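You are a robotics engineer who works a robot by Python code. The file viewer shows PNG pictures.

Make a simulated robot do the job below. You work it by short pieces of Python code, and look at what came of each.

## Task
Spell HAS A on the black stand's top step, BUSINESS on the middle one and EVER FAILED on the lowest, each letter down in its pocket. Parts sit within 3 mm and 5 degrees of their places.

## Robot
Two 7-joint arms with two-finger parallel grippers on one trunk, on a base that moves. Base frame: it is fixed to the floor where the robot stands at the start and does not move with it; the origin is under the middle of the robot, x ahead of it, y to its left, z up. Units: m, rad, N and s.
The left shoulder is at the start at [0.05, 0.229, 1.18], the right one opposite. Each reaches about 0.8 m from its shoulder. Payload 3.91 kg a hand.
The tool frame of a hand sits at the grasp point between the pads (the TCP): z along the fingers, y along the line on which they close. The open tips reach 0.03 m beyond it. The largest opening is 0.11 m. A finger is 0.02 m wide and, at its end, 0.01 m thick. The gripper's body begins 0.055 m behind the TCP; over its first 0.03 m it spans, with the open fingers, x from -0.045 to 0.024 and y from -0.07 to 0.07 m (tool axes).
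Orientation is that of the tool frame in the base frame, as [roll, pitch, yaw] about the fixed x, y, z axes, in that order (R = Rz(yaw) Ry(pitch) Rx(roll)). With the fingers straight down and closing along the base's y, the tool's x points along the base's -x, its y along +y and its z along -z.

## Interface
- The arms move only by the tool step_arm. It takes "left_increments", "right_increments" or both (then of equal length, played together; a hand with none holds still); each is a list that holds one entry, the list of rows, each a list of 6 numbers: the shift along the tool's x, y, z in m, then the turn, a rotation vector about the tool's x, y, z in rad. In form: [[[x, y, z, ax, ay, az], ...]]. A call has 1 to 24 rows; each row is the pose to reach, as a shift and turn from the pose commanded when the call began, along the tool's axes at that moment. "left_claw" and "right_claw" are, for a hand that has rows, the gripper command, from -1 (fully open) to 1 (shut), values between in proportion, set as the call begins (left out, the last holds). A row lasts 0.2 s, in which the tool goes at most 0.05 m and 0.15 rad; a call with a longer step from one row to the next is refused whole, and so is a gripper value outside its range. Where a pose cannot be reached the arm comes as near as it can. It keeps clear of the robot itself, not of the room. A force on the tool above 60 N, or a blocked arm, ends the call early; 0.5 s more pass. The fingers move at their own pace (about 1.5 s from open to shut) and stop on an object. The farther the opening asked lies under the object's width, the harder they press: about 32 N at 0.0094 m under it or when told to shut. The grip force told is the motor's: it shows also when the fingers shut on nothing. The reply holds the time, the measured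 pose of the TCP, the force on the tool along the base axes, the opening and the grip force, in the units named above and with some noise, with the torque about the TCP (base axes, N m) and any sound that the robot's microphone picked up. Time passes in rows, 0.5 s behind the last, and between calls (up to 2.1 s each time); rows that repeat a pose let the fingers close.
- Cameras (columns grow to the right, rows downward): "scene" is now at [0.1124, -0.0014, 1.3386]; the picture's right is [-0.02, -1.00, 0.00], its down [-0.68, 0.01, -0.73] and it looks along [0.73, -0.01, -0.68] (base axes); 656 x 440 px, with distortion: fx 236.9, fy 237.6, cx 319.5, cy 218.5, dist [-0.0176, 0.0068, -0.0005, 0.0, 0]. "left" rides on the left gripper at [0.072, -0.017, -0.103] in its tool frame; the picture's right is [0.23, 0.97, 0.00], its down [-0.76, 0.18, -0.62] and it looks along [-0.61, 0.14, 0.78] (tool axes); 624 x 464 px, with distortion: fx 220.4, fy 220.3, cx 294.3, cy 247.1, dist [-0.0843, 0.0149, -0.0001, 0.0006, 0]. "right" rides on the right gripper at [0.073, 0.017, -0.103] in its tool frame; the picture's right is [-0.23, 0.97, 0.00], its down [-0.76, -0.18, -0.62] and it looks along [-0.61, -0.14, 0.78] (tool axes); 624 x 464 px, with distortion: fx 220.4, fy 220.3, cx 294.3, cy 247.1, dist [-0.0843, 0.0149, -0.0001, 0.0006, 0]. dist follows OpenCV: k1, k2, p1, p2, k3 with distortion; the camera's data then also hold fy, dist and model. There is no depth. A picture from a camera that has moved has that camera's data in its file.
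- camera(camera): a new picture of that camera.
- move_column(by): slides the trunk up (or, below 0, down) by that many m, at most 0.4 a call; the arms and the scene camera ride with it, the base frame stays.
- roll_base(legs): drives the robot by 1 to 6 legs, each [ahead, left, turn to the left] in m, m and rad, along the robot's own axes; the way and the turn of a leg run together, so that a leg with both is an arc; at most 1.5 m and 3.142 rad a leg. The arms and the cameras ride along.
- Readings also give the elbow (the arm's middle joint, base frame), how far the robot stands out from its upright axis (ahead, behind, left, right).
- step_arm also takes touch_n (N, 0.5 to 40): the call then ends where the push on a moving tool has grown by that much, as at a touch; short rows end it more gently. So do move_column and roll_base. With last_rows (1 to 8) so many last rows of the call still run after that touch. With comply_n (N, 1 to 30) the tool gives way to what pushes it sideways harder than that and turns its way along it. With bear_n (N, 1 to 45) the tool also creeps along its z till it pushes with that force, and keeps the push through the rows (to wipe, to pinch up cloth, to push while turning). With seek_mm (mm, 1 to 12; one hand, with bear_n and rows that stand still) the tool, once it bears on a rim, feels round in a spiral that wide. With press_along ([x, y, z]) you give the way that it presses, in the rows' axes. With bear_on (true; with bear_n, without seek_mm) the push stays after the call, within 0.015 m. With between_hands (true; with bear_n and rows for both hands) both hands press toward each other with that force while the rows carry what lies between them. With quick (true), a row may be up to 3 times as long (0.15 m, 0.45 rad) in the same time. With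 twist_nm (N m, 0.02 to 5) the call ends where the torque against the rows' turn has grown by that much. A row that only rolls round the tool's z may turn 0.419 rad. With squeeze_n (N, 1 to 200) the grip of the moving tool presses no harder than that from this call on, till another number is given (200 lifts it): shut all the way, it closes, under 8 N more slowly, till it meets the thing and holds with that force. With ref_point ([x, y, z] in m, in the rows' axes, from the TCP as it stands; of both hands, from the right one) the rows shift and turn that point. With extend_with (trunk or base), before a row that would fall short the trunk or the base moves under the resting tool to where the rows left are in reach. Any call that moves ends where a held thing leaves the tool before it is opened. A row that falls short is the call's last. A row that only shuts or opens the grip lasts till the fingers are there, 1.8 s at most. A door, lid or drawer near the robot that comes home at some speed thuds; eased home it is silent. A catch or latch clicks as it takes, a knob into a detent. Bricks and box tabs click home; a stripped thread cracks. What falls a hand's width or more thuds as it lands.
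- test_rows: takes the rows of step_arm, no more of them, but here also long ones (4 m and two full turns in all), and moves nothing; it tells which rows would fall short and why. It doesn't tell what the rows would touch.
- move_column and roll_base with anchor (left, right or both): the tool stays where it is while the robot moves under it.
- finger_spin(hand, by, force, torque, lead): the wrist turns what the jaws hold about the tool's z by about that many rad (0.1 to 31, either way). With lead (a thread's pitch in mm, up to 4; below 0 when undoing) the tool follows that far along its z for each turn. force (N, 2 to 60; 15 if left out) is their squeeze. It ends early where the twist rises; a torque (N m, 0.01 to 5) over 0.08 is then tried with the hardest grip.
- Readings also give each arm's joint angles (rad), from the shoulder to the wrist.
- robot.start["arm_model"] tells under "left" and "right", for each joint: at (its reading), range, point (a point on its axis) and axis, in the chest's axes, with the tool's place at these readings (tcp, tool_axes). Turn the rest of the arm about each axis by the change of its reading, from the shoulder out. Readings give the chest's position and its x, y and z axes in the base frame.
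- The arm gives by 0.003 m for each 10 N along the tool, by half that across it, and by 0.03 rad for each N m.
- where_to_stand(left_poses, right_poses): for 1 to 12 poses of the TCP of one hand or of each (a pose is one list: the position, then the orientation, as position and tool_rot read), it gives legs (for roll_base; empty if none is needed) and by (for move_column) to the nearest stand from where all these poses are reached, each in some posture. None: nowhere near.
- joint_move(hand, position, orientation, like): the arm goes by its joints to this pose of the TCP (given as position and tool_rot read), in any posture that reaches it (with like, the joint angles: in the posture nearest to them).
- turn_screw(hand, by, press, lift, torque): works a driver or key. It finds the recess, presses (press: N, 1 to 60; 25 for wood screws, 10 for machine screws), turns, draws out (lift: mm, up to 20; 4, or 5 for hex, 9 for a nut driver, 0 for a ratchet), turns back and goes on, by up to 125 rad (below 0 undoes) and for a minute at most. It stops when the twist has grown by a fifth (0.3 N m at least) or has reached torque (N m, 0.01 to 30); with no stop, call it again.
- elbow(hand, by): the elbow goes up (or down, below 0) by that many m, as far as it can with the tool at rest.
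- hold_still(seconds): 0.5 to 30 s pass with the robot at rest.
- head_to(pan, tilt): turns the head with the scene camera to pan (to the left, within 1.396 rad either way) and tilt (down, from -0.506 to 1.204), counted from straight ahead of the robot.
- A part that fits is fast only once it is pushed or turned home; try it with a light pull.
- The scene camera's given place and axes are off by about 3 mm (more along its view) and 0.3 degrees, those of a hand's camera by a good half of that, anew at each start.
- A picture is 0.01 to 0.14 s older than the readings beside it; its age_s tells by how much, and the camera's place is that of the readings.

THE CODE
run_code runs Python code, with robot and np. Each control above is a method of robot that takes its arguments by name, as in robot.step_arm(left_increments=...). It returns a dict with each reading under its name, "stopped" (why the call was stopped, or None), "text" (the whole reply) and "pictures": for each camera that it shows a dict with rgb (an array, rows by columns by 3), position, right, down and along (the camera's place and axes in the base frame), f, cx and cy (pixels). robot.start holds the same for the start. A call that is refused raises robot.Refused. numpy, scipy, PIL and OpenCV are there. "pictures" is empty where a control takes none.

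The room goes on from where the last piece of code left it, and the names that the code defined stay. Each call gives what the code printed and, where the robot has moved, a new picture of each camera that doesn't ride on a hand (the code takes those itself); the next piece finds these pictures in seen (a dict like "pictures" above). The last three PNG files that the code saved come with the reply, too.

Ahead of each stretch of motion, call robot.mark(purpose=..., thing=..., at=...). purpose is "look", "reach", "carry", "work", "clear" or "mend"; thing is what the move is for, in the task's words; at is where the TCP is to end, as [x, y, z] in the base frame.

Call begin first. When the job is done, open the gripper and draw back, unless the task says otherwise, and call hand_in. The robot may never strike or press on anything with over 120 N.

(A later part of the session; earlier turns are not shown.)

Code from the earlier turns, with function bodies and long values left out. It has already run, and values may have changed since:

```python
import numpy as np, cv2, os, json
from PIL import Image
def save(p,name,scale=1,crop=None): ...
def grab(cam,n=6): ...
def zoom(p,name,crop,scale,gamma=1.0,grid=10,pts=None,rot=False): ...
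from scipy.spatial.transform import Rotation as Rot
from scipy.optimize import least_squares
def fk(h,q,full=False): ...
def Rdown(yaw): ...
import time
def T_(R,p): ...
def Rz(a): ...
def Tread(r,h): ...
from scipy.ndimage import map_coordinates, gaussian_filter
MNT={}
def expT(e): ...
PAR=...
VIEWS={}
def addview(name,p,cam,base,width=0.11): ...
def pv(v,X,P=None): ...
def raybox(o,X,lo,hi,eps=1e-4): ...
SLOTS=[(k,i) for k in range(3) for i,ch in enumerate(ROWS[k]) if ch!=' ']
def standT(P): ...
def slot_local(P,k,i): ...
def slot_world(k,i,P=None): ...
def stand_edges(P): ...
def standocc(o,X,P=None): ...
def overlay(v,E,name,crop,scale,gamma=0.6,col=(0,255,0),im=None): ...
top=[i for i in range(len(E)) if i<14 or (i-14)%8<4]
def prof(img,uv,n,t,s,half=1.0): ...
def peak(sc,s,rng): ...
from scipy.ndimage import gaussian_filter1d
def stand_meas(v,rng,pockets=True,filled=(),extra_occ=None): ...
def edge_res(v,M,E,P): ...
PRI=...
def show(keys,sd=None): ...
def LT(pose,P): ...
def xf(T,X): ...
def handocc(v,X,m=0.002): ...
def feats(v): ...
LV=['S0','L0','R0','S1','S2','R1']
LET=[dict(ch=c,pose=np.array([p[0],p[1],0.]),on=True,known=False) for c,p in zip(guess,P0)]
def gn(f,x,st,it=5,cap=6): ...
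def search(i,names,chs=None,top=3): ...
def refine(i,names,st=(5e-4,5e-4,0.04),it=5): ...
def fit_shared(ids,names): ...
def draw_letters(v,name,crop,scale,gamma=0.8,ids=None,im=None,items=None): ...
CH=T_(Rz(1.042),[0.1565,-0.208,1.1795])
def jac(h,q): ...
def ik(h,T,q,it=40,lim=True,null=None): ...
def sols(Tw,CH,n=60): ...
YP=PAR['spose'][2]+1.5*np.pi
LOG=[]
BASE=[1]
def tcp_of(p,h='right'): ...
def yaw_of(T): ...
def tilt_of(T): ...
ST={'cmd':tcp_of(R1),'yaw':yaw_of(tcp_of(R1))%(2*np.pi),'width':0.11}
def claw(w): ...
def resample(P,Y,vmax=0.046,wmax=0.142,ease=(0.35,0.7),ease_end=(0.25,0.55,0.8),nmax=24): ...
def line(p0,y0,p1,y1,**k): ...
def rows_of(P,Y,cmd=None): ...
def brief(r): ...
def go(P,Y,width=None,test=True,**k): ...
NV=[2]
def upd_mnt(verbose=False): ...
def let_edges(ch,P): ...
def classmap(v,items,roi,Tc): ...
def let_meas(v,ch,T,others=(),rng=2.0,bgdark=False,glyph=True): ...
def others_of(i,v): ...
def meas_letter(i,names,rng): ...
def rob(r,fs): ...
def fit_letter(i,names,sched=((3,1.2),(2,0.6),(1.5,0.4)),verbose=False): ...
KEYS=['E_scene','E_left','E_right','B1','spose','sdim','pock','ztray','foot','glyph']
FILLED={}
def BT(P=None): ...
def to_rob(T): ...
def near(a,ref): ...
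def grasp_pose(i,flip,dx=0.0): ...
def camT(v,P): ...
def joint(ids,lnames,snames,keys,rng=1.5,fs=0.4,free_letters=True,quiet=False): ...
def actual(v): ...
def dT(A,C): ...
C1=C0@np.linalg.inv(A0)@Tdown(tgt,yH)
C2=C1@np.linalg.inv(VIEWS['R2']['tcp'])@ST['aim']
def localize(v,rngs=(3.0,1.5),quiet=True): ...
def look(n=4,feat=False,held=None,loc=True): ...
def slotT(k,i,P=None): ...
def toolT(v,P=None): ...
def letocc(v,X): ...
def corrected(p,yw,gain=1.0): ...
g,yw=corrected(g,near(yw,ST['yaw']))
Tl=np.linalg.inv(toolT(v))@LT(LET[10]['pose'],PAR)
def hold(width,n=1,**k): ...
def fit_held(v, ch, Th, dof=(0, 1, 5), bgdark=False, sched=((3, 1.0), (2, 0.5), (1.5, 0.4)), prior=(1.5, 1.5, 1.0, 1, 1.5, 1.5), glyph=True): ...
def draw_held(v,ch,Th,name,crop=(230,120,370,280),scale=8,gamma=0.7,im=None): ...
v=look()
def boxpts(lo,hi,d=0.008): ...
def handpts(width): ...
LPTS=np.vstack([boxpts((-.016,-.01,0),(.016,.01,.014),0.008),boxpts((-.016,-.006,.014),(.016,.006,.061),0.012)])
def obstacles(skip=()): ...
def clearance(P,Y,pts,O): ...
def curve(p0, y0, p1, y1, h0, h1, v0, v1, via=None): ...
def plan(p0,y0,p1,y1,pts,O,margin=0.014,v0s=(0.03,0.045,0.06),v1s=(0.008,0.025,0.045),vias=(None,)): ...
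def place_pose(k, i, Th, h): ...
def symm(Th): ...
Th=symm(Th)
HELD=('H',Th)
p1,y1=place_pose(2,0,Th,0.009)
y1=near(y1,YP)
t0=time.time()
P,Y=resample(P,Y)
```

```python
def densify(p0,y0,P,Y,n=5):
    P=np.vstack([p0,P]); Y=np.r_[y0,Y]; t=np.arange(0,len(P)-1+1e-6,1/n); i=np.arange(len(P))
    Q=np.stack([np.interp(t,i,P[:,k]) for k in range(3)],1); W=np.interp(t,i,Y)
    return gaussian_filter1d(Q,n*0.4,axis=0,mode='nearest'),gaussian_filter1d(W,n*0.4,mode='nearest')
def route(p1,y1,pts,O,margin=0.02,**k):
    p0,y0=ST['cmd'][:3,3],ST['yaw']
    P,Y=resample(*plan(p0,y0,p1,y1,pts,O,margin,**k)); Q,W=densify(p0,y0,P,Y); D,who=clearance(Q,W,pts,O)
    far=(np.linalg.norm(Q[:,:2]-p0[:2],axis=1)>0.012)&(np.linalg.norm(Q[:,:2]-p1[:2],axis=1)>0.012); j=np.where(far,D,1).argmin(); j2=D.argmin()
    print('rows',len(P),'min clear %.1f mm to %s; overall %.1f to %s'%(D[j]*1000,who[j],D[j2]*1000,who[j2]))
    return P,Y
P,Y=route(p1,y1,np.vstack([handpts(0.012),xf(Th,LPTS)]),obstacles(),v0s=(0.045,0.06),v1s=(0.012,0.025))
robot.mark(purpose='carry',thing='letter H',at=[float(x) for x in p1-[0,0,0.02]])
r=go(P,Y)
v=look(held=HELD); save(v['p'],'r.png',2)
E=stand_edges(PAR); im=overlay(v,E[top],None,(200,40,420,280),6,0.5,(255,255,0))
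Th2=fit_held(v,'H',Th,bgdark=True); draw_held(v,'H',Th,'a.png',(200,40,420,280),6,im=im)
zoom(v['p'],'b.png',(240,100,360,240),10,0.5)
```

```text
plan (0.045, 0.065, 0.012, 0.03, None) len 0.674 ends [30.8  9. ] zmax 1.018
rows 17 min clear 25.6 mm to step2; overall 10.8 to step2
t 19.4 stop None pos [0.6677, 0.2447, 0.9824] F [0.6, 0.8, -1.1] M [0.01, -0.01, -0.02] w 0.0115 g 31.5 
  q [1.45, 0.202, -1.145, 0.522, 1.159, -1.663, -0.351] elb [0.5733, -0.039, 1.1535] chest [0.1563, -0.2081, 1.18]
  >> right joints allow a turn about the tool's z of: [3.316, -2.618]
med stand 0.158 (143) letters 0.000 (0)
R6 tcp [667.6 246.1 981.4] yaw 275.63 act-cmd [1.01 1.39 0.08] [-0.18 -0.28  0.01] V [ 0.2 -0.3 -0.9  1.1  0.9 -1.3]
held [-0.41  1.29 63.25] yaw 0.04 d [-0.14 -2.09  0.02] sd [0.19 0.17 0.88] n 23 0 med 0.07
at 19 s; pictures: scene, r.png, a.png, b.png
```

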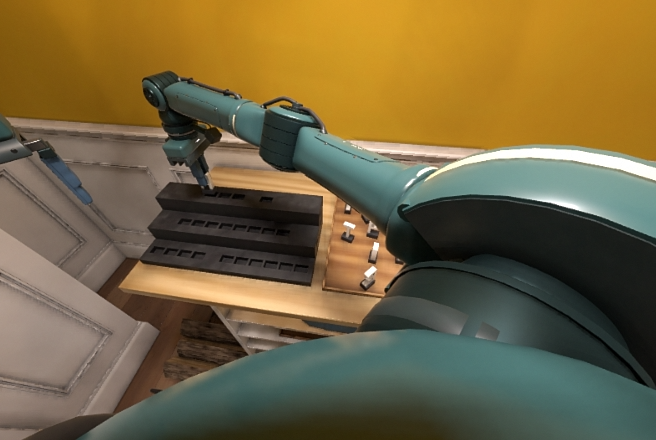

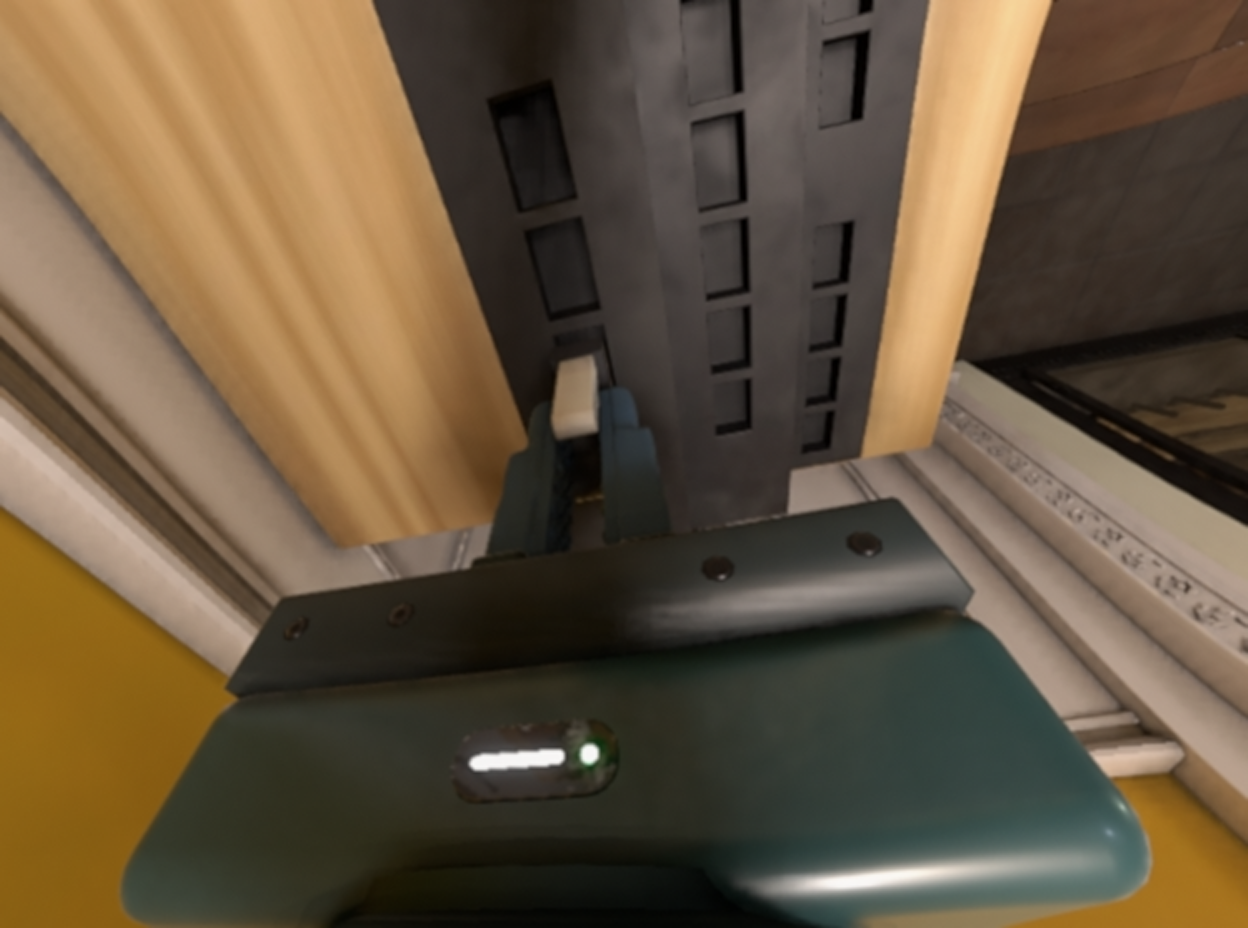

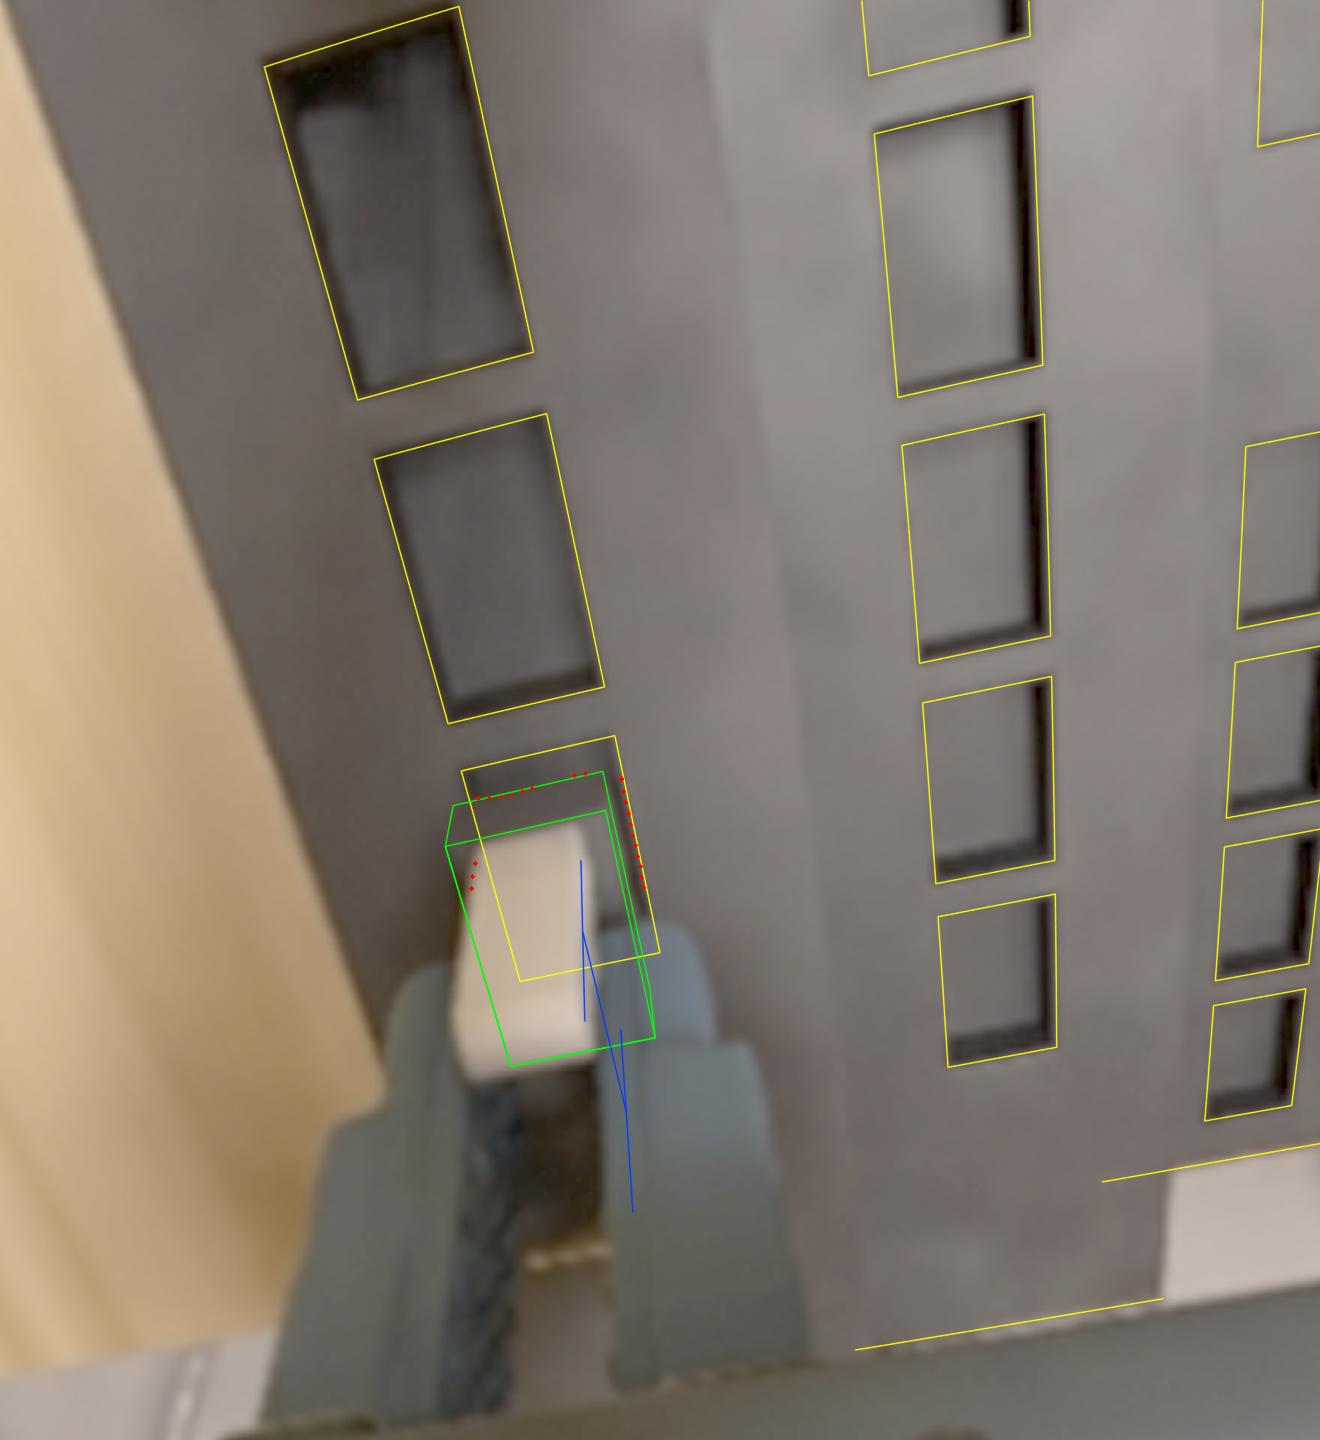

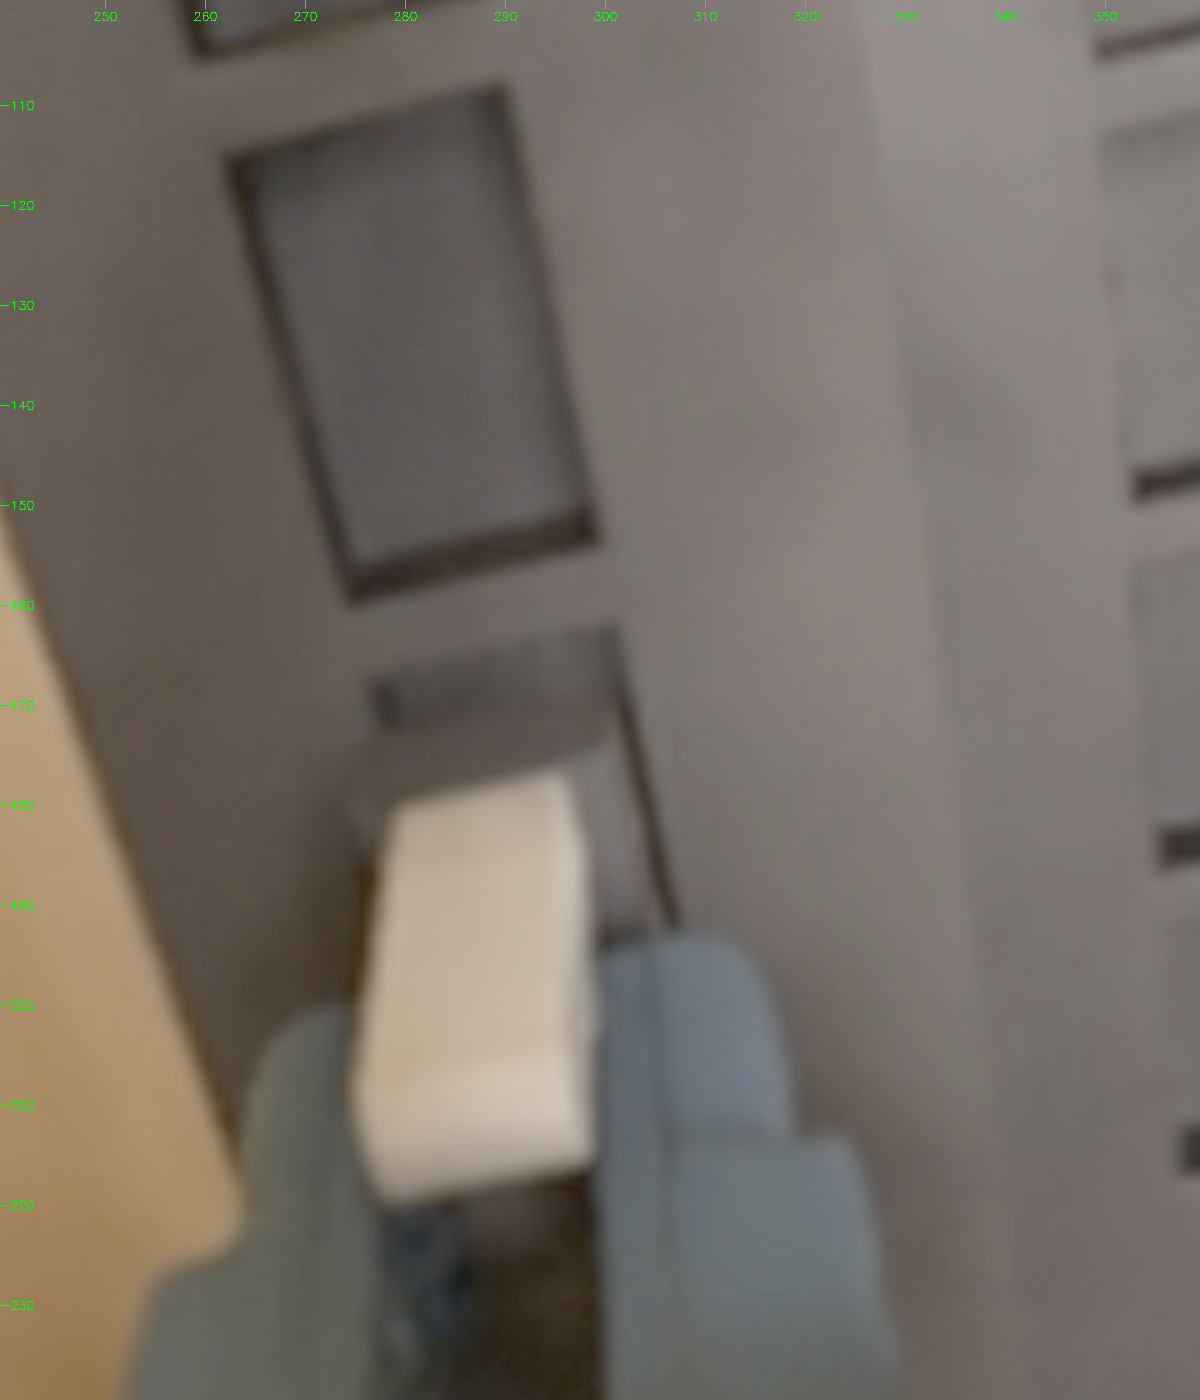

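```python
def glyph_shift(va,vb,ch,Th,name=None):
    # how far the white shape moved in the picture between two views (pixels)
    crop=(255,150,325,250); out=[]
    for v in (va,vb):
        f=v['f'][crop[1]:crop[3],crop[0]:crop[2]]; out.append(f[...,2]*0.5+f[...,0]*0.5)
    Tt=toolT(va); cm=classmap(va,[(1,ch,Tt@Th)],crop,camT(va,PAR)); cm=cv2.resize((cm==2).astype(np.uint8),(crop[2]-crop[0],crop[3]-crop[1]),interpolation=cv2.INTER_NEAREST)
    ft=cv2.resize((classmap(va,[(1,ch,Tt@Th)],crop,camT(va,PAR))>0).astype(np.uint8),cm.shape[::-1],interpolation=cv2.INTER_NEAREST)
    m=cv2.dilate(cm,np.ones((5,5)))&cv2.dilate(ft,np.ones((1,1))); m[60:]=0
    gs=[np.stack(np.gradient(cv2.GaussianBlur(np.log(o+25),(0,0),0.7)),-1) for o in out]; yy,xx=np.nonzero(m)
    def f(d):
        b=np.stack([map_coordinates(gs[1][...,k],[yy+d[1],xx+d[0]],order=3) for k in range(2)],-1); a=gs[0][yy,xx]
        return -(a*b).sum()/np.sqrt((a*a).sum()*(b*b).sum())
    from scipy.optimize import minimize
    s=minimize(f,[0,0],method='Nelder-Mead',options=dict(initial_simplex=[[0,0],[.5,0],[0,.5]],xatol=0.01,fatol=1e-6))
    print('glyph shift px',np.round(s.x,2),'corr %.2f'%-s.fun)
    if name: Image.fromarray(np.hstack([zoom(v['p'],None,crop,9,0.6) for v in (va,vb)])).save(name)
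    return s.x
glyph_shift(VIEWS['R5'],VIEWS['R6'],'H',Th,'a.png')
_src=stand_meas
def rim_meas(v,rng):
    # rim edges whose wall is hidden: the pocket's inside is a little darker
    E=stand_edges(PAR); T=camT(v,PAR); o=T[:3,3]; ol=xf(np.linalg.inv(standT(PAR)),o); H,W=v['g'].shape; pw,pd=PAR['pock'][1:3]; out=[]
    for j,(k,i) in enumerate(SLOTS):
        if (k,i) in v.get('filled',()): continue
        c=slot_local(PAR,k,i); cw=slot_world(k,i)
        if np.linalg.norm(c-ol)>0.23: continue
        for m,vis in ((0,ol[0]<c[0]+pd/2),(1,ol[0]>c[0]-pd/2),(2,ol[1]<c[1]+pw/2),(3,ol[1]>c[1]-pw/2)):
            if vis: continue
            ia=14+8*j+m; a,b=E[ia]; t=np.array([.25,.42,.58,.75]); X=a+(b-a)*t[:,None]; cc=(X-o)@T[:3,:3]; uv=pv(v,X)
            ok=(cc[:,2]>0.03)&(uv[:,0]>6)&(uv[:,0]<W-7)&(uv[:,1]>6)&(uv[:,1]<H-7)&~handocc(v,X)&~standocc(o,X+[0,0,3e-4])&~letocc(v,X)
            if not ok.any(): continue
            t,X,uv=t[ok],X[ok],uv[ok]; tg=pv(v,X+(b-a)*0.02)-uv; tg/=np.linalg.norm(tg,axis=1,keepdims=True); n=np.c_[-tg[:,1],tg[:,0]]; n*=np.sign(((pv(v,cw)-uv)*n).sum(1))[:,None]
            s=np.arange(-rng-4,rng+4.01,0.25); off,val,good=peak(-gaussian_filter1d(prof(v['g'],uv,n,tg,s),2.5,axis=1,order=1)*4,s,rng)
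            for q in np.where(good&(val>2))[0]: out.append((ia,ia,0,t[q],*(uv[q]+off[q]*n[q]),*n[q]))
    return np.array(out).reshape(-1,8)
for it in range(3): sd=joint(range(24),[n for n in LV],[n for n in VIEWS if n not in ('R4','R5')],KEYS)
show(KEYS,sd)
v=VIEWS['R6']; E=stand_edges(PAR)
def report(v):
    E=stand_edges(PAR)
    for nm,M in (('wall',stand_meas(v,1.5,True,v['filled'],letocc)),('rim',rim_meas(v,2))):
        r=edge_res(v,M,E,PAR); g={}
        for m,x in zip(M,r):
            a=int(m[0]); key=('edge',a) if a<14 else (SLOTS[(a-14)//8],'BFLR'[(a-14)%8],m[2]); g.setdefault(key,[]).append(x)
        print(nm,{k:round(float(np.median(x)),2) for k,x in g.items()})
report(v)
```

```text
glyph shift px [0.21 0.25] corr 0.97
med stand 0.072 (3176) letters 0.150 (5419)
med stand 0.072 (3193) letters 0.152 (5478)
med stand 0.072 (3197) letters 0.152 (5488)
E_scene [-0.18  3.25  8.63 -2.7   2.08  2.82] +-[0.81 1.13 1.02 1.13 1.25 1.1 ]
E_left [-0.3  -1.77 -1.07  2.33  3.08 -3.18] +-[0.84 1.02 1.06 1.28 1.31 1.29]
E_right [ 0.94  0.47 -3.16 -2.58  1.54  0.47] +-[0.87 0.98 1.06 0.73 0.94 1.03]
B1 [ 0.94 -1.64 -0.36] +-[0.79 0.86 1.03]
spose [501.4  148.64  95.53 800.69] +-[0.86 0.86 1.44 1.25]
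sdim [449.96  70.08  18.54  45.09] +-[0.68 0.11 0.17 0.08]
pock [39.03 32.55 20.89 34.79  0.16 11.15  0.04] +-[0.06 0.22 0.13 0.08 0.16 0.12 0.17]
ztray [806.04] +-[1.23]
foot [31.98 19.97 13.88] +-[0.06 0.05 0.09]
glyph [11.84 39.41  3.71 12.04  3.24] +-[0.07 0.17 0.05 0.07 0.15]
wall {('edge', 0): 0.08, ('edge', 3): 0.17, ('edge', 9): -0.13, ((0, 0), 'F', np.float64(0.5)): -0.05, ((0, 0), 'L', np.float64(0.0)): 0.04, ((0, 0), 'L', np.float64(1.0)): 0.1, ((0, 1), 'F', np.float64(0.0)): -0.04, ((0, 1), 'F', np.float64(1.0)): -0.37, ((0, 1), 'F', np.float64(0.5)): 0.04, ((0, 1), 'L', np.float64(0.0)): -0.1, ((0, 1), 'L', np.float64(1.0)): 0.05, ((0, 2), 'F', np.float64(0.0)): -0.06, ((0, 2), 'F', np.float64(1.0)): -0.39, ((0, 2), 'L', np.float64(0.5)): 0.1, ((0, 3), 'F', np.float64(0.0)): -0.0, ((0, 3), 'F', np.float64(1.0)): -0.27, ((0, 3), 'L', np.float64(0.5)): 0.08, ((0, 5), 'F', np.float64(0.0)): 0.06, ((0, 5), 'F', np.float64(1.0)): -0.34, ((0, 5), 'R', np.float64(0.5)): 0.1, ((1, 0), 'F', np.float64(0.5)): -0.29, ((1, 0), 'L', np.float64(0.0)): -0.09, ((1, 0), 'L', np.float64(1.0)): 0.03, ((1, 1), 'F', np.float64(0.5)): -0.14, ((1, 1), 'L', np.float64(0.0)): -0.02, ((1, 1), 'L', np.float64(1.0)): 0.04, ((1, 2), 'F', np.float64(0.5)): -0.11, ((1, 2), 'L', np.float64(0.5)): 0.06, ((1, 3), 'F', np.float64(0.5)): -0.04, ((1, 3), 'L', np.float64(0.5)): -0.01, ((1, 4), 'F', np.float64(0.0)): 0.2, ((1, 4), 'F', np.float64(1.0)): -0.65, ((2, 1), 'B', np.float64(0.5)): 0.3, ((2, 1), 'L', np.float64(0.5)): 0.19, ((2, 2), 'B', np.float64(0.5)): 0.18, ((2, 2), 'L', np.float64(0.5)): -0.15}
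rim {((1, 3), 'B', np.float64(0.0)): 1.06, ((2, 0), 'F', np.float64(0.0)): -0.11, ((2, 0), 'R', np.float64(0.0)): 0.93, ((2, 1), 'F', np.float64(0.0)): 0.28, ((2, 1), 'R', np.float64(0.0)): 1.15, ((2, 2), 'F', np.float64(0.0)): 0.19}
at 19 s; pictures: a.png
```

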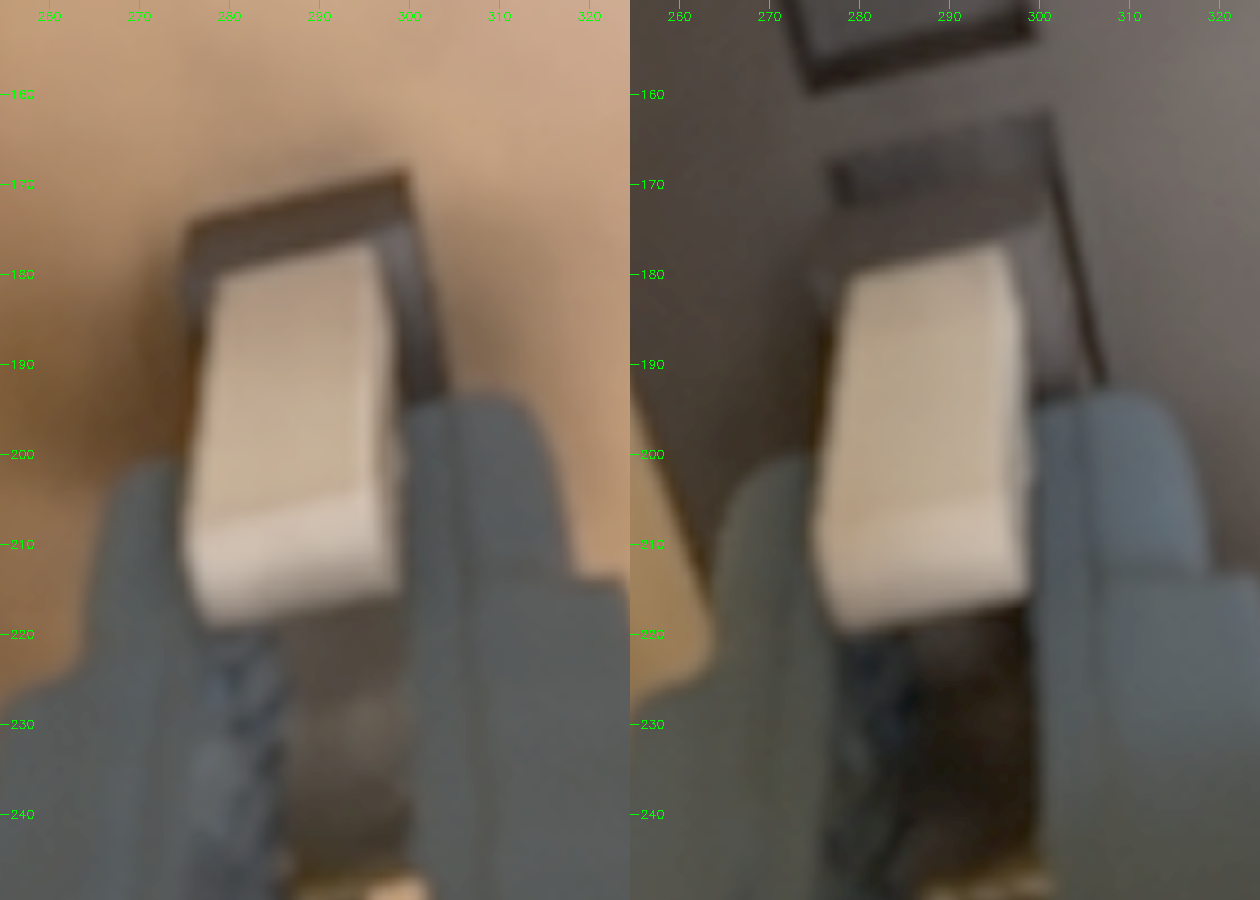

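```python
def stand_meas(v,rng,pockets=True,filled=(),extra_occ=None):
    M=_src(v,rng,pockets,filled,extra_occ)
    if pockets and v['cam']=='right' and 'placed' in v: M=np.vstack([M,rim_meas(v,rng)])
    return M
for it in range(2): sd=joint(range(24),LV,[n for n in VIEWS if n not in ('R4','R5')],KEYS)
show(['pock'],sd)
PRI['pock']=(np.array([.039,.033,.021,.035,0,.0115,0]),np.array([2e-5,1e-4,1e-4,2e-5,2e-5,1e-3,2e-5])); PRI['sdim']=(np.array([.45,.07,.0185,.045]),np.array([1e-4,2e-5,1e-3,3e-5]))
for it in range(2): sd=joint(range(24),LV,[n for n in VIEWS if n not in ('R4','R5')],KEYS)
show(KEYS,sd); report(VIEWS['R6'])
def held_from(v,i,ch):
    Th=np.linalg.inv(toolT(v))@LT(LET[i]['pose'],PAR)
    if ch in 'AHIUVT': Th=symm(Th)
    return fit_held(v,ch,Th)
Th=held_from(VIEWS['R5'],10,'H'); HELD=('H',Th)
def foot_err(v,Th,k,i):
    # the foot's underside in the pocket's frame (x along the row, y to the back), height over the rim
    D=np.linalg.inv(slotT(k,i))@toolT(v)@Th
    if D[0,0]<0: D=D@T_(Rz(np.pi),[0,0,0])
    e=D[:3,3]-[0,0,PAR['pock'][5]]; rv=Rot.from_matrix(D[:3,:3]).as_rotvec()
    print('foot vs pocket mm',np.round(e*1000,2),'deg',np.round(np.degrees(rv),2)); return e,rv
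def aim(v,Th,k,i,h,gain=1.0,fixyaw=True):
    e,rv=foot_err(v,Th,k,i); S=to_rob(slotT(k,i))[:3,:3]
    return ST['cmd'][:3,3]+S@np.array([-gain*e[0],-gain*e[1],h-e[2]]), ST['yaw']-(rv[2] if fixyaw else 0)
p,y=aim(VIEWS['R6'],Th,2,0,0.002)
c=ST['cmd'][:3,3]; P=np.array([[p[0],p[1],(c[2]+p[2])/2],p]); Y=np.array([y,y])
r=go(P,Y,touch_n=4)
v=look(held=HELD); foot_err(v,Th,2,0)
im=overlay(v,stand_edges(PAR)[top],None,(240,100,360,240),10,0.5,(255,255,0)); draw_held(v,'H',Th,'a.png',(240,100,360,240),10,im=im)
```

```text
med stand 0.074 (3222) letters 0.151 (5490)
med stand 0.074 (3215) letters 0.152 (5483)
pock [39.02 32.96 20.98 34.78  0.01 11.18 -0.24] +-[0.06 0.17 0.12 0.08 0.15 0.12 0.16]
med stand 0.080 (3215) letters 0.152 (5482)
med stand 0.079 (3209) letters 0.152 (5496)
E_scene [-0.07  3.24  8.74 -2.83  2.    2.89] +-[0.8  1.12 0.99 1.12 1.24 1.1 ]
E_left [-0.48 -2.17 -1.42  2.03  3.35 -3.11] +-[0.83 1.   1.05 1.27 1.29 1.29]
E_right [ 1.04  0.48 -3.17 -2.18  1.98  0.5 ] +-[0.72 0.98 1.04 0.71 0.92 1.03]
B1 [ 0.7  -1.48 -0.43] +-[0.79 0.85 1.02]
spose [501.01 148.49  95.48 801.11] +-[0.81 0.82 1.43 1.16]
sdim [449.95  70.02  18.48  45.03] +-[0.09 0.02 0.15 0.03]
pock [38.99 32.99 20.94 34.98  0.   11.36 -0.  ] +-[0.02 0.08 0.07 0.02 0.02 0.11 0.02]
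ztray [806.25] +-[1.15]
foot [31.96 19.96 13.87] +-[0.05 0.05 0.08]
glyph [11.83 39.32  3.7  12.03  3.3 ] +-[0.07 0.16 0.05 0.07 0.14]
wall {('edge', 0): -0.01, ('edge', 3): 0.01, ('edge', 9): -0.02, ((0, 0), 'F', np.float64(0.5)): 0.09, ((0, 0), 'L', np.float64(0.0)): -0.05, ((0, 0), 'L', np.float64(1.0)): 0.1, ((0, 1), 'F', np.float64(0.0)): -0.09, ((0, 1), 'F', np.float64(1.0)): -0.16, ((0, 1), 'L', np.float64(0.0)): -0.15, ((0, 1), 'L', np.float64(1.0)): 0.07, ((0, 2), 'F', np.float64(0.0)): 0.03, ((0, 2), 'F', np.float64(1.0)): -0.19, ((0, 2), 'L', np.float64(0.5)): 0.09, ((0, 3), 'F', np.float64(0.0)): 0.09, ((0, 3), 'F', np.float64(1.0)): -0.08, ((0, 3), 'L', np.float64(0.5)): 0.09, ((0, 5), 'F', np.float64(0.0)): 0.13, ((0, 5), 'F', np.float64(1.0)): -0.15, ((0, 5), 'R', np.float64(0.5)): -0.52, ((1, 0), 'F', np.float64(0.5)): -0.18, ((1, 0), 'L', np.float64(0.0)): -0.14, ((1, 0), 'L', np.float64(1.0)): 0.07, ((1, 1), 'F', np.float64(0.5)): -0.04, ((1, 1), 'L', np.float64(0.0)): -0.03, ((1, 1), 'L', np.float64(1.0)): 0.11, ((1, 2), 'F', np.float64(0.5)): -0.02, ((1, 2), 'L', np.float64(0.5)): 0.13, ((1, 3), 'F', np.float64(0.5)): 0.04, ((1, 3), 'L', np.float64(0.5)): 0.1, ((1, 4), 'F', np.float64(0.0)): 0.2, ((1, 4), 'F', np.float64(1.0)): -0.53, ((2, 1), 'B', np.float64(0.5)): 0.11, ((2, 1), 'L', np.float64(0.5)): 0.43, ((2, 2), 'B', np.float64(0.5)): 0.03, ((2, 2), 'R', np.float64(0.5)): 0.31, ((1, 3), 'B', np.float64(0.0)): 0.96, ((2, 0), 'F', np.float64(0.0)): -0.04, ((2, 0), 'R', np.float64(0.0)): 0.19, ((2, 1), 'F', np.float64(0.0)): 0.34, ((2, 1), 'R', np.float64(0.0)): 0.13, ((2, 2), 'F', np.float64(0.0)): 0.16}
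rim {((1, 3), 'B', np.float64(0.0)): 0.96, ((2, 0), 'F', np.float64(0.0)): -0.04, ((2, 0), 'R', np.float64(0.0)): 0.19, ((2, 1), 'F', np.float64(0.0)): 0.34, ((2, 1), 'R', np.float64(0.0)): 0.13, ((2, 2), 'F', np.float64(0.0)): 0.16}
held [ 0.32 -0.06 62.86] yaw 0.21 d [0.06 0.98 0.33] sd [0.11 0.16 0.73] n 31 14 med 0.07
foot vs pocket mm [-1.54  1.3   8.69] deg [ 0.23 -0.25 -0.05]
t 20.1 stop None pos [0.6651, 0.2425, 0.9742] F [1.5, 0.4, 1.0] M [0.02, -0.02, -0.02] w 0.0115 g 32.5 
  q [1.428, 0.229, -1.141, 0.579, 1.157, -1.665, -0.325] elb [0.577, -0.0443, 1.1409] chest [0.1562, -0.208, 1.18]
  >> right joints allow a turn about the tool's z of: [3.316, -2.618]
med stand 0.101 (182) letters 0.000 (0)
R7 tcp [665.6 243.3 975. ] yaw 275.64 act-cmd [0.18 0.26 0.28] [-0.21 -0.23 -0.03] V [-0.3 -0.7 -0.5  0.2  0.5 -0. ]
foot vs pocket mm [ 1.41 -1.15  2.46] deg [ 0.23 -0.27 -0.07]
at 20 s; pictures: scene, a.png
```

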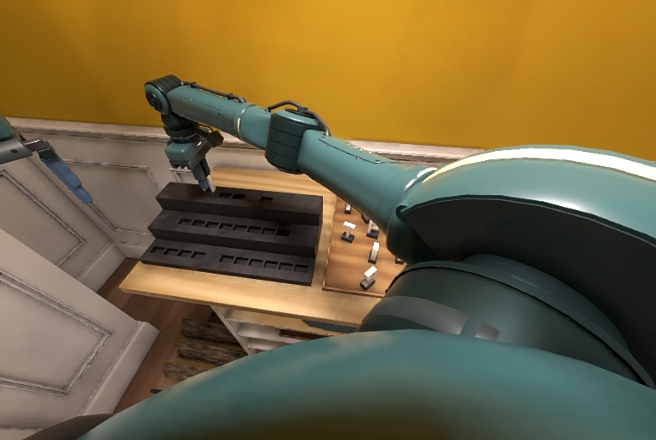

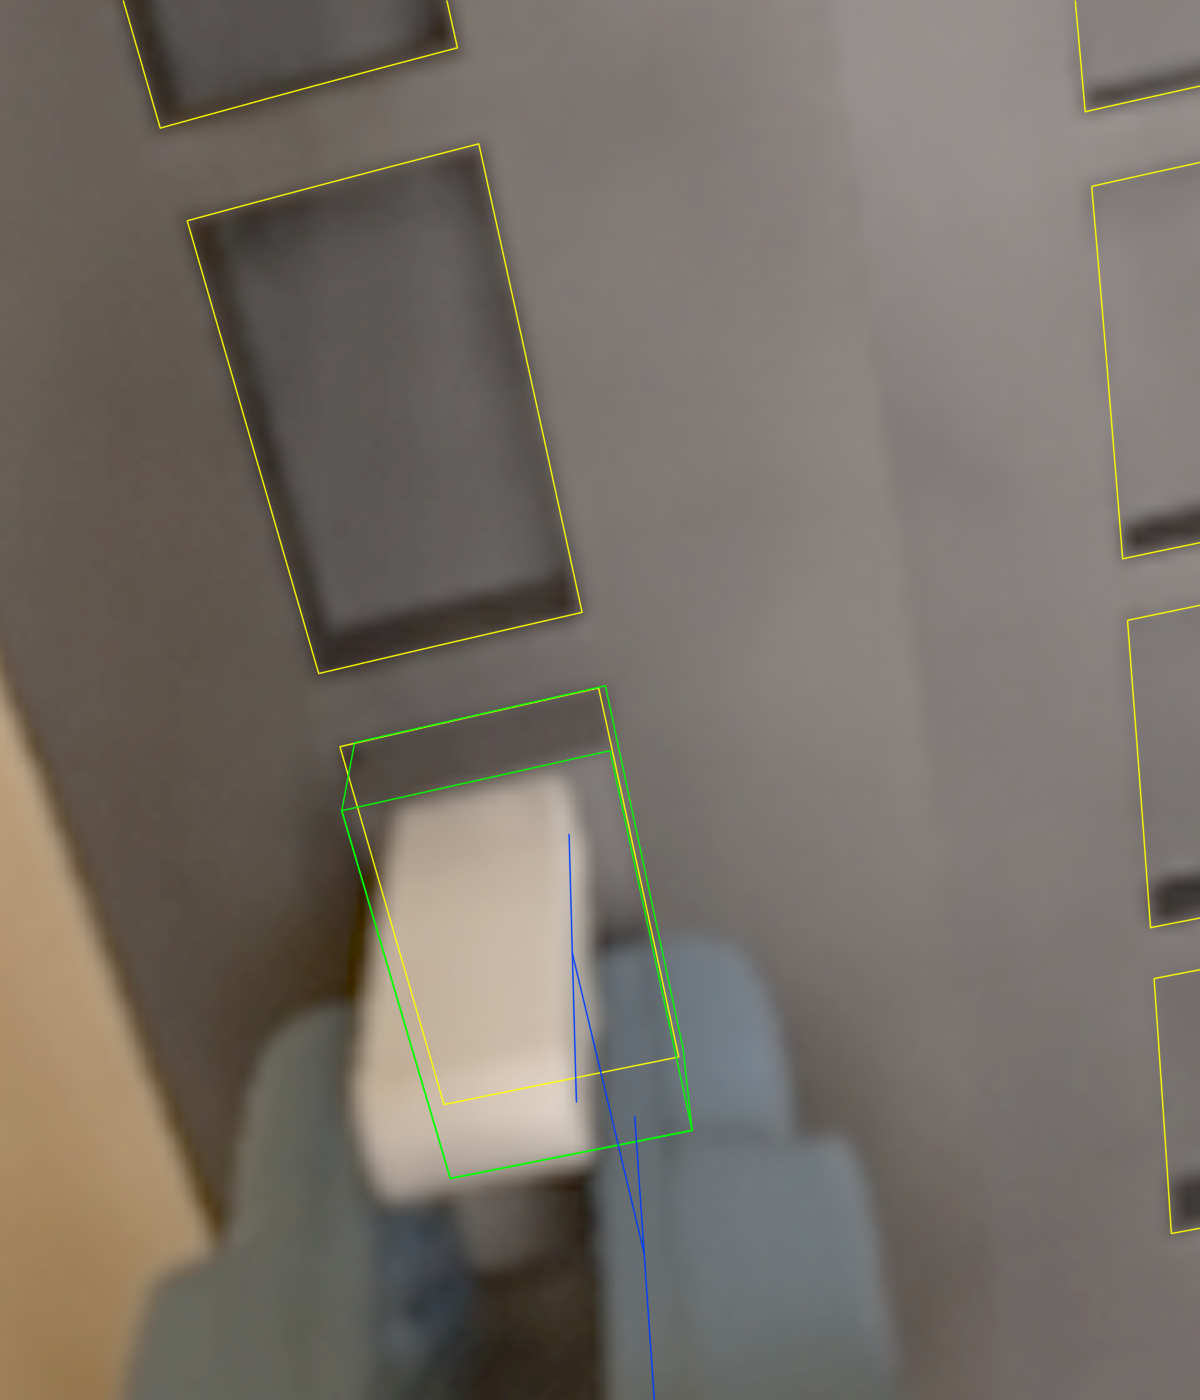

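```python
VIEWS['R2']['cmd']=C1; VIEWS['R3']['cmd']=C2
for n,r in zip(('R2','R3','R4','R5','R6','R7'),LOG):
    v=VIEWS[n]; C=v['cmd']; p,R=fk('right',r['right_joint angles'])
    print(n,'t',r['clock'],'act',*dT(actual(v),C),'| cam',*dT(tcp_of(v['p']),C),'| read',*dT(Tread(r,'right'),C),'| fk',dT(CH@T_(R,p),C)[0],v['p']['age_s'])
p=robot.camera(camera='right')['pictures']['right']; print(dT(tcp_of(p),ST['cmd']))
print(LOG[-1]['text'])
```

```text
R2 t 12.6 act [0.25 0.07 0.36] [ 0.22  0.21 -0.34] | cam [ 0.3  -0.22  0.03] [ 0.13  0.16 -0.31] | read [ 1.09 -0.32  0.65] [ 0.12  0.2  -0.38] | fk [-1.72  0.07 -0.6 ] 0.048
R3 t 13.8 act [ 0.61 -0.38  0.43] [-0.17 -0.23 -0.2 ] | cam [ 1.66 -0.18  1.15] [-0.17 -0.21 -0.2 ] | read [-0.48 -0.28  0.33] [-0.08 -0.23 -0.06] | fk [-1.86  0.17 -0.94] 0.017
R4 t 14.8 act [ 0.13 -0.45  0.64] [ 0.04 -0.04  0.03] | cam [-0.95 -0.54  1.13] [-0.03 -0.05  0.07] | read [-0.35  0.24  0.03] [-0.04  0.06  0.19] | fk [-2.33 -0.55 -0.46] 0.032
R5 t 15.6 act [ 0.73 -0.83  0.54] [ 0.05 -0.01  0.04] | cam [-0.9  -0.67  1.24] [-0.04 -0.07  0.06] | read [-0.35  0.14  0.13] [-0.07 -0.01  0.19] | fk [-2.13 -0.2  -0.23] 0.031
R6 t 19.4 act [ 1.18  1.74 -0.18] [-0.18 -0.24  0.03] | cam [ 1.39  2.26 -0.37] [-0.11 -0.28 -0.08] | read [ 1.14 -0.02  1.04] [-0.21 -0.23 -0.02] | fk [-1.02  1.92 -1.17] 0.026
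R7 t 20.1 act [0.18 0.26 0.28] [-0.21 -0.23 -0.03] | cam [0.09 1.18 0.31] [-0.2  -0.26 -0.05] | read [-0.32 -0.56 -0.47] [-0.21 -0.23 -0.07] | fk [-0.67 -0.1  -0.23] 0.026
(array([0.09, 1.18, 0.31]), array([-0.2 , -0.26, -0.05]))
clock: 20.1
left_position: [0.3701, 0.254, 1.1336]
left_tool_rot: [3.141, 0.0, -2.101]
left_wrist_force: [0.8, -0.5, -0.2]
left_moment: [-0.02, 0.01, 0.04]
left_width: 0.1098
left_grasp_force: 0.0
left_joint angles: [1.892, 0.279, -1.597, 1.3, -1.29, 1.714, -2.105]
left_elbow: [0.0737, 0.2324, 1.2758]
right_position: [0.6651, 0.2425, 0.9742]
right_tool_rot: [-3.138, -0.004, -1.473]
right_wrist_force: [1.5, 0.4, 1.0]
right_moment: [0.02, -0.02, -0.02]
right_width: 0.0115
right_grasp_force: 32.5
right_joint angles: [1.428, 0.229, -1.141, 0.579, 1.157, -1.665, -0.325]
right_elbow: [0.577, -0.0443, 1.1409]
right joints allow a turn about the tool's z of: [3.316, -2.618]
trunk travel left (down, up): [-0.4, 0.103]
robot x, y, heading: [0.1604, -0.2102, 1.04]
stands out: [0.698, 0.295, 0.357, 0.349]
chest position: [0.1562, -0.208, 1.18]
chest axes: [[0.5042, 0.8636, 0.0], [-0.8636, 0.5042, 0.0], [0.0, 0.0, 1.0]]
head pan, tilt: [-0.799, 0.799]
at 20 s; pictures: none, as the robot has not moved
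```

```python
p,y=aim(VIEWS['R7'],Th,2,0,0.001)
r=go(np.array([p]),np.array([y]),touch_n=4)
v=look(held=HELD); e,rv=foot_err(v,Th,2,0)
def diag(v,r):
    C=v['cmd']; p,R=fk('right',r['right_joint angles'])
    print(v['name'],'act',*dT(actual(v),C),'| cam',dT(tcp_of(v['p']),C)[0],'| read',dT(Tread(r,'right'),C)[0],'| fk',dT(CH@T_(R,p),C)[0])
diag(v,r)
```

```text
foot vs pocket mm [ 1.41 -1.15  2.46] deg [ 0.23 -0.27 -0.07]
t 20.7 stop None pos [0.6665, 0.244, 0.9733] F [-0.2, -0.3, -0.4] M [-0.01, -0.03, -0.01] w 0.0115 g 32.2 
  q [1.431, 0.213, -1.143, 0.548, 1.157, -1.658, -0.339] elb [0.575, -0.0414, 1.1475] chest [0.1563, -0.208, 1.18]
  >> right joints allow a turn about the tool's z of: [3.316, -2.618]
med stand 0.107 (185) letters 0.000 (0)
R8 tcp [666.9 244.8 972.8] yaw 275.54 act-cmd [ 0.49  0.21 -0.43] [-0.21 -0.05 -0.2 ] V [ 0.1  0.2 -0.2  0.3  1.  -1. ]
foot vs pocket mm [0.07 0.1  0.29] deg [ 0.04 -0.26 -0.17]
R8 act [ 0.49  0.21 -0.43] [-0.21 -0.05 -0.2 ] | cam [ 0.74  0.14 -0.66] | read [ 0.07 -0.57  0.09] | fk [-2.41  0.31 -0.99]
at 21 s; pictures: scene
```

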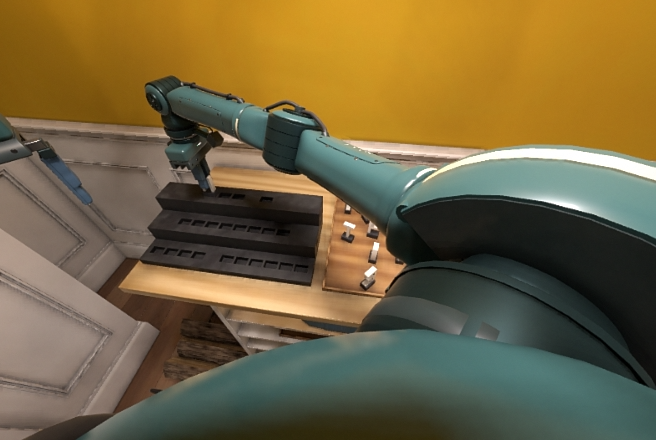

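```python
c=ST['cmd'][:3,3].copy(); y=ST['yaw']
P=np.array([c-[0,0,d] for d in (0.003,0.007,0.0105,0.013)]); Y=np.full(4,y)
r=go(P,Y,touch_n=7)
v=look(held=HELD); e,rv=foot_err(v,Th,2,0); diag(v,r)
glyph_shift(VIEWS['R5'],v,'H',Th,'a.png')
```

```text
t 21.7 stop None pos [0.6669, 0.2443, 0.9642] F [0.6, 0.2, 2.5] M [0.03, -0.01, -0.02] w 0.0115 g 32.0 
  q [1.415, 0.208, -1.143, 0.536, 1.148, -1.637, -0.346] elb [0.5731, -0.0412, 1.1404] chest [0.1584, -0.208, 1.1804]
  >> right joints allow a turn about the tool's z of: [3.316, -2.618]
med stand 0.107 (201) letters 0.000 (0)
R9 tcp [666.7 245.2 962.4] yaw 275.59 act-cmd [0.22 0.6  2.17] [-0.12 -0.19 -0.15] V [ 0.2  0.7  1.5  0.4  0.3 -1.7]
foot vs pocket mm [ -0.44   0.04 -10.11] deg [ 0.19 -0.18 -0.11]
R9 act [0.22 0.6  2.17] [-0.12 -0.19 -0.15] | cam [ 0.23 -0.86  2.89] | read [ 0.47 -0.27  3.99] | fk [-1.45  0.53  1.  ]
glyph shift px [0.25 0.39] corr 0.97
at 22 s; pictures: scene, a.png
```

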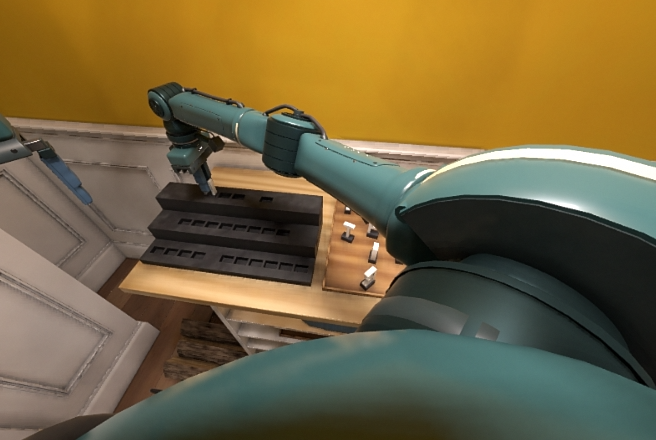

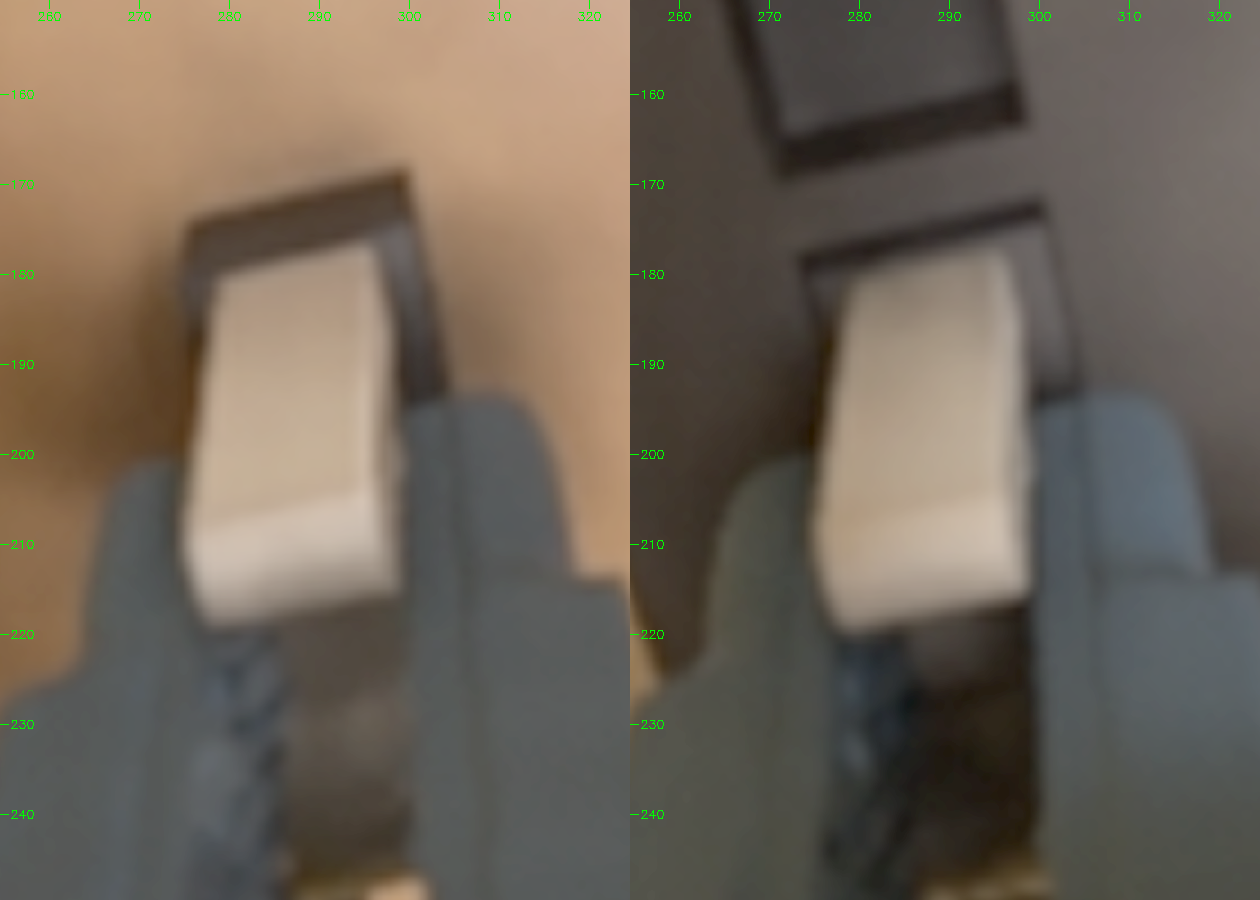

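```python
c=ST['cmd'][:3,3].copy(); y=ST['yaw']
robot.mark(purpose='work',thing='letter H',at=[float(x) for x in c])
P=np.array([c-[0,0,0.0015]]*3); r=go(P,np.full(3,y),touch_n=12)
v=look(held=HELD); e,rv=foot_err(v,Th,2,0); diag(v,r)
glyph_shift(VIEWS['R9'],v,'H',Th,'a.png')
```

```text
t 22.5 stop None pos [0.6669, 0.2442, 0.9642] F [0.2, -1.5, 5.6] M [-0.01, 0.0, -0.03] w 0.0115 g 31.8 
  q [1.415, 0.208, -1.141, 0.534, 1.148, -1.635, -0.346] elb [0.5731, -0.0412, 1.1404] chest [0.1582, -0.2083, 1.1804]
  >> right joints allow a turn about the tool's z of: [3.316, -2.618]
med stand 0.118 (202) letters 0.000 (0)
R10 tcp [666.6 245.2 962.3] yaw 275.58 act-cmd [0.21 0.59 3.63] [-0.06 -0.2  -0.16] V [ 0.1  0.7  1.5  0.1  0.3 -1.8]
foot vs pocket mm [ -0.49   0.04 -10.15] deg [ 0.21 -0.12 -0.12]
R10 act [0.21 0.59 3.63] [-0.06 -0.2  -0.16] | cam [ 0.15 -0.88  4.34] | read [ 0.47 -0.37  5.49] | fk [-1.05  0.8   2.53]
glyph shift px [0. 0.] corr 1.00
at 23 s; pictures: scene, a.png
```

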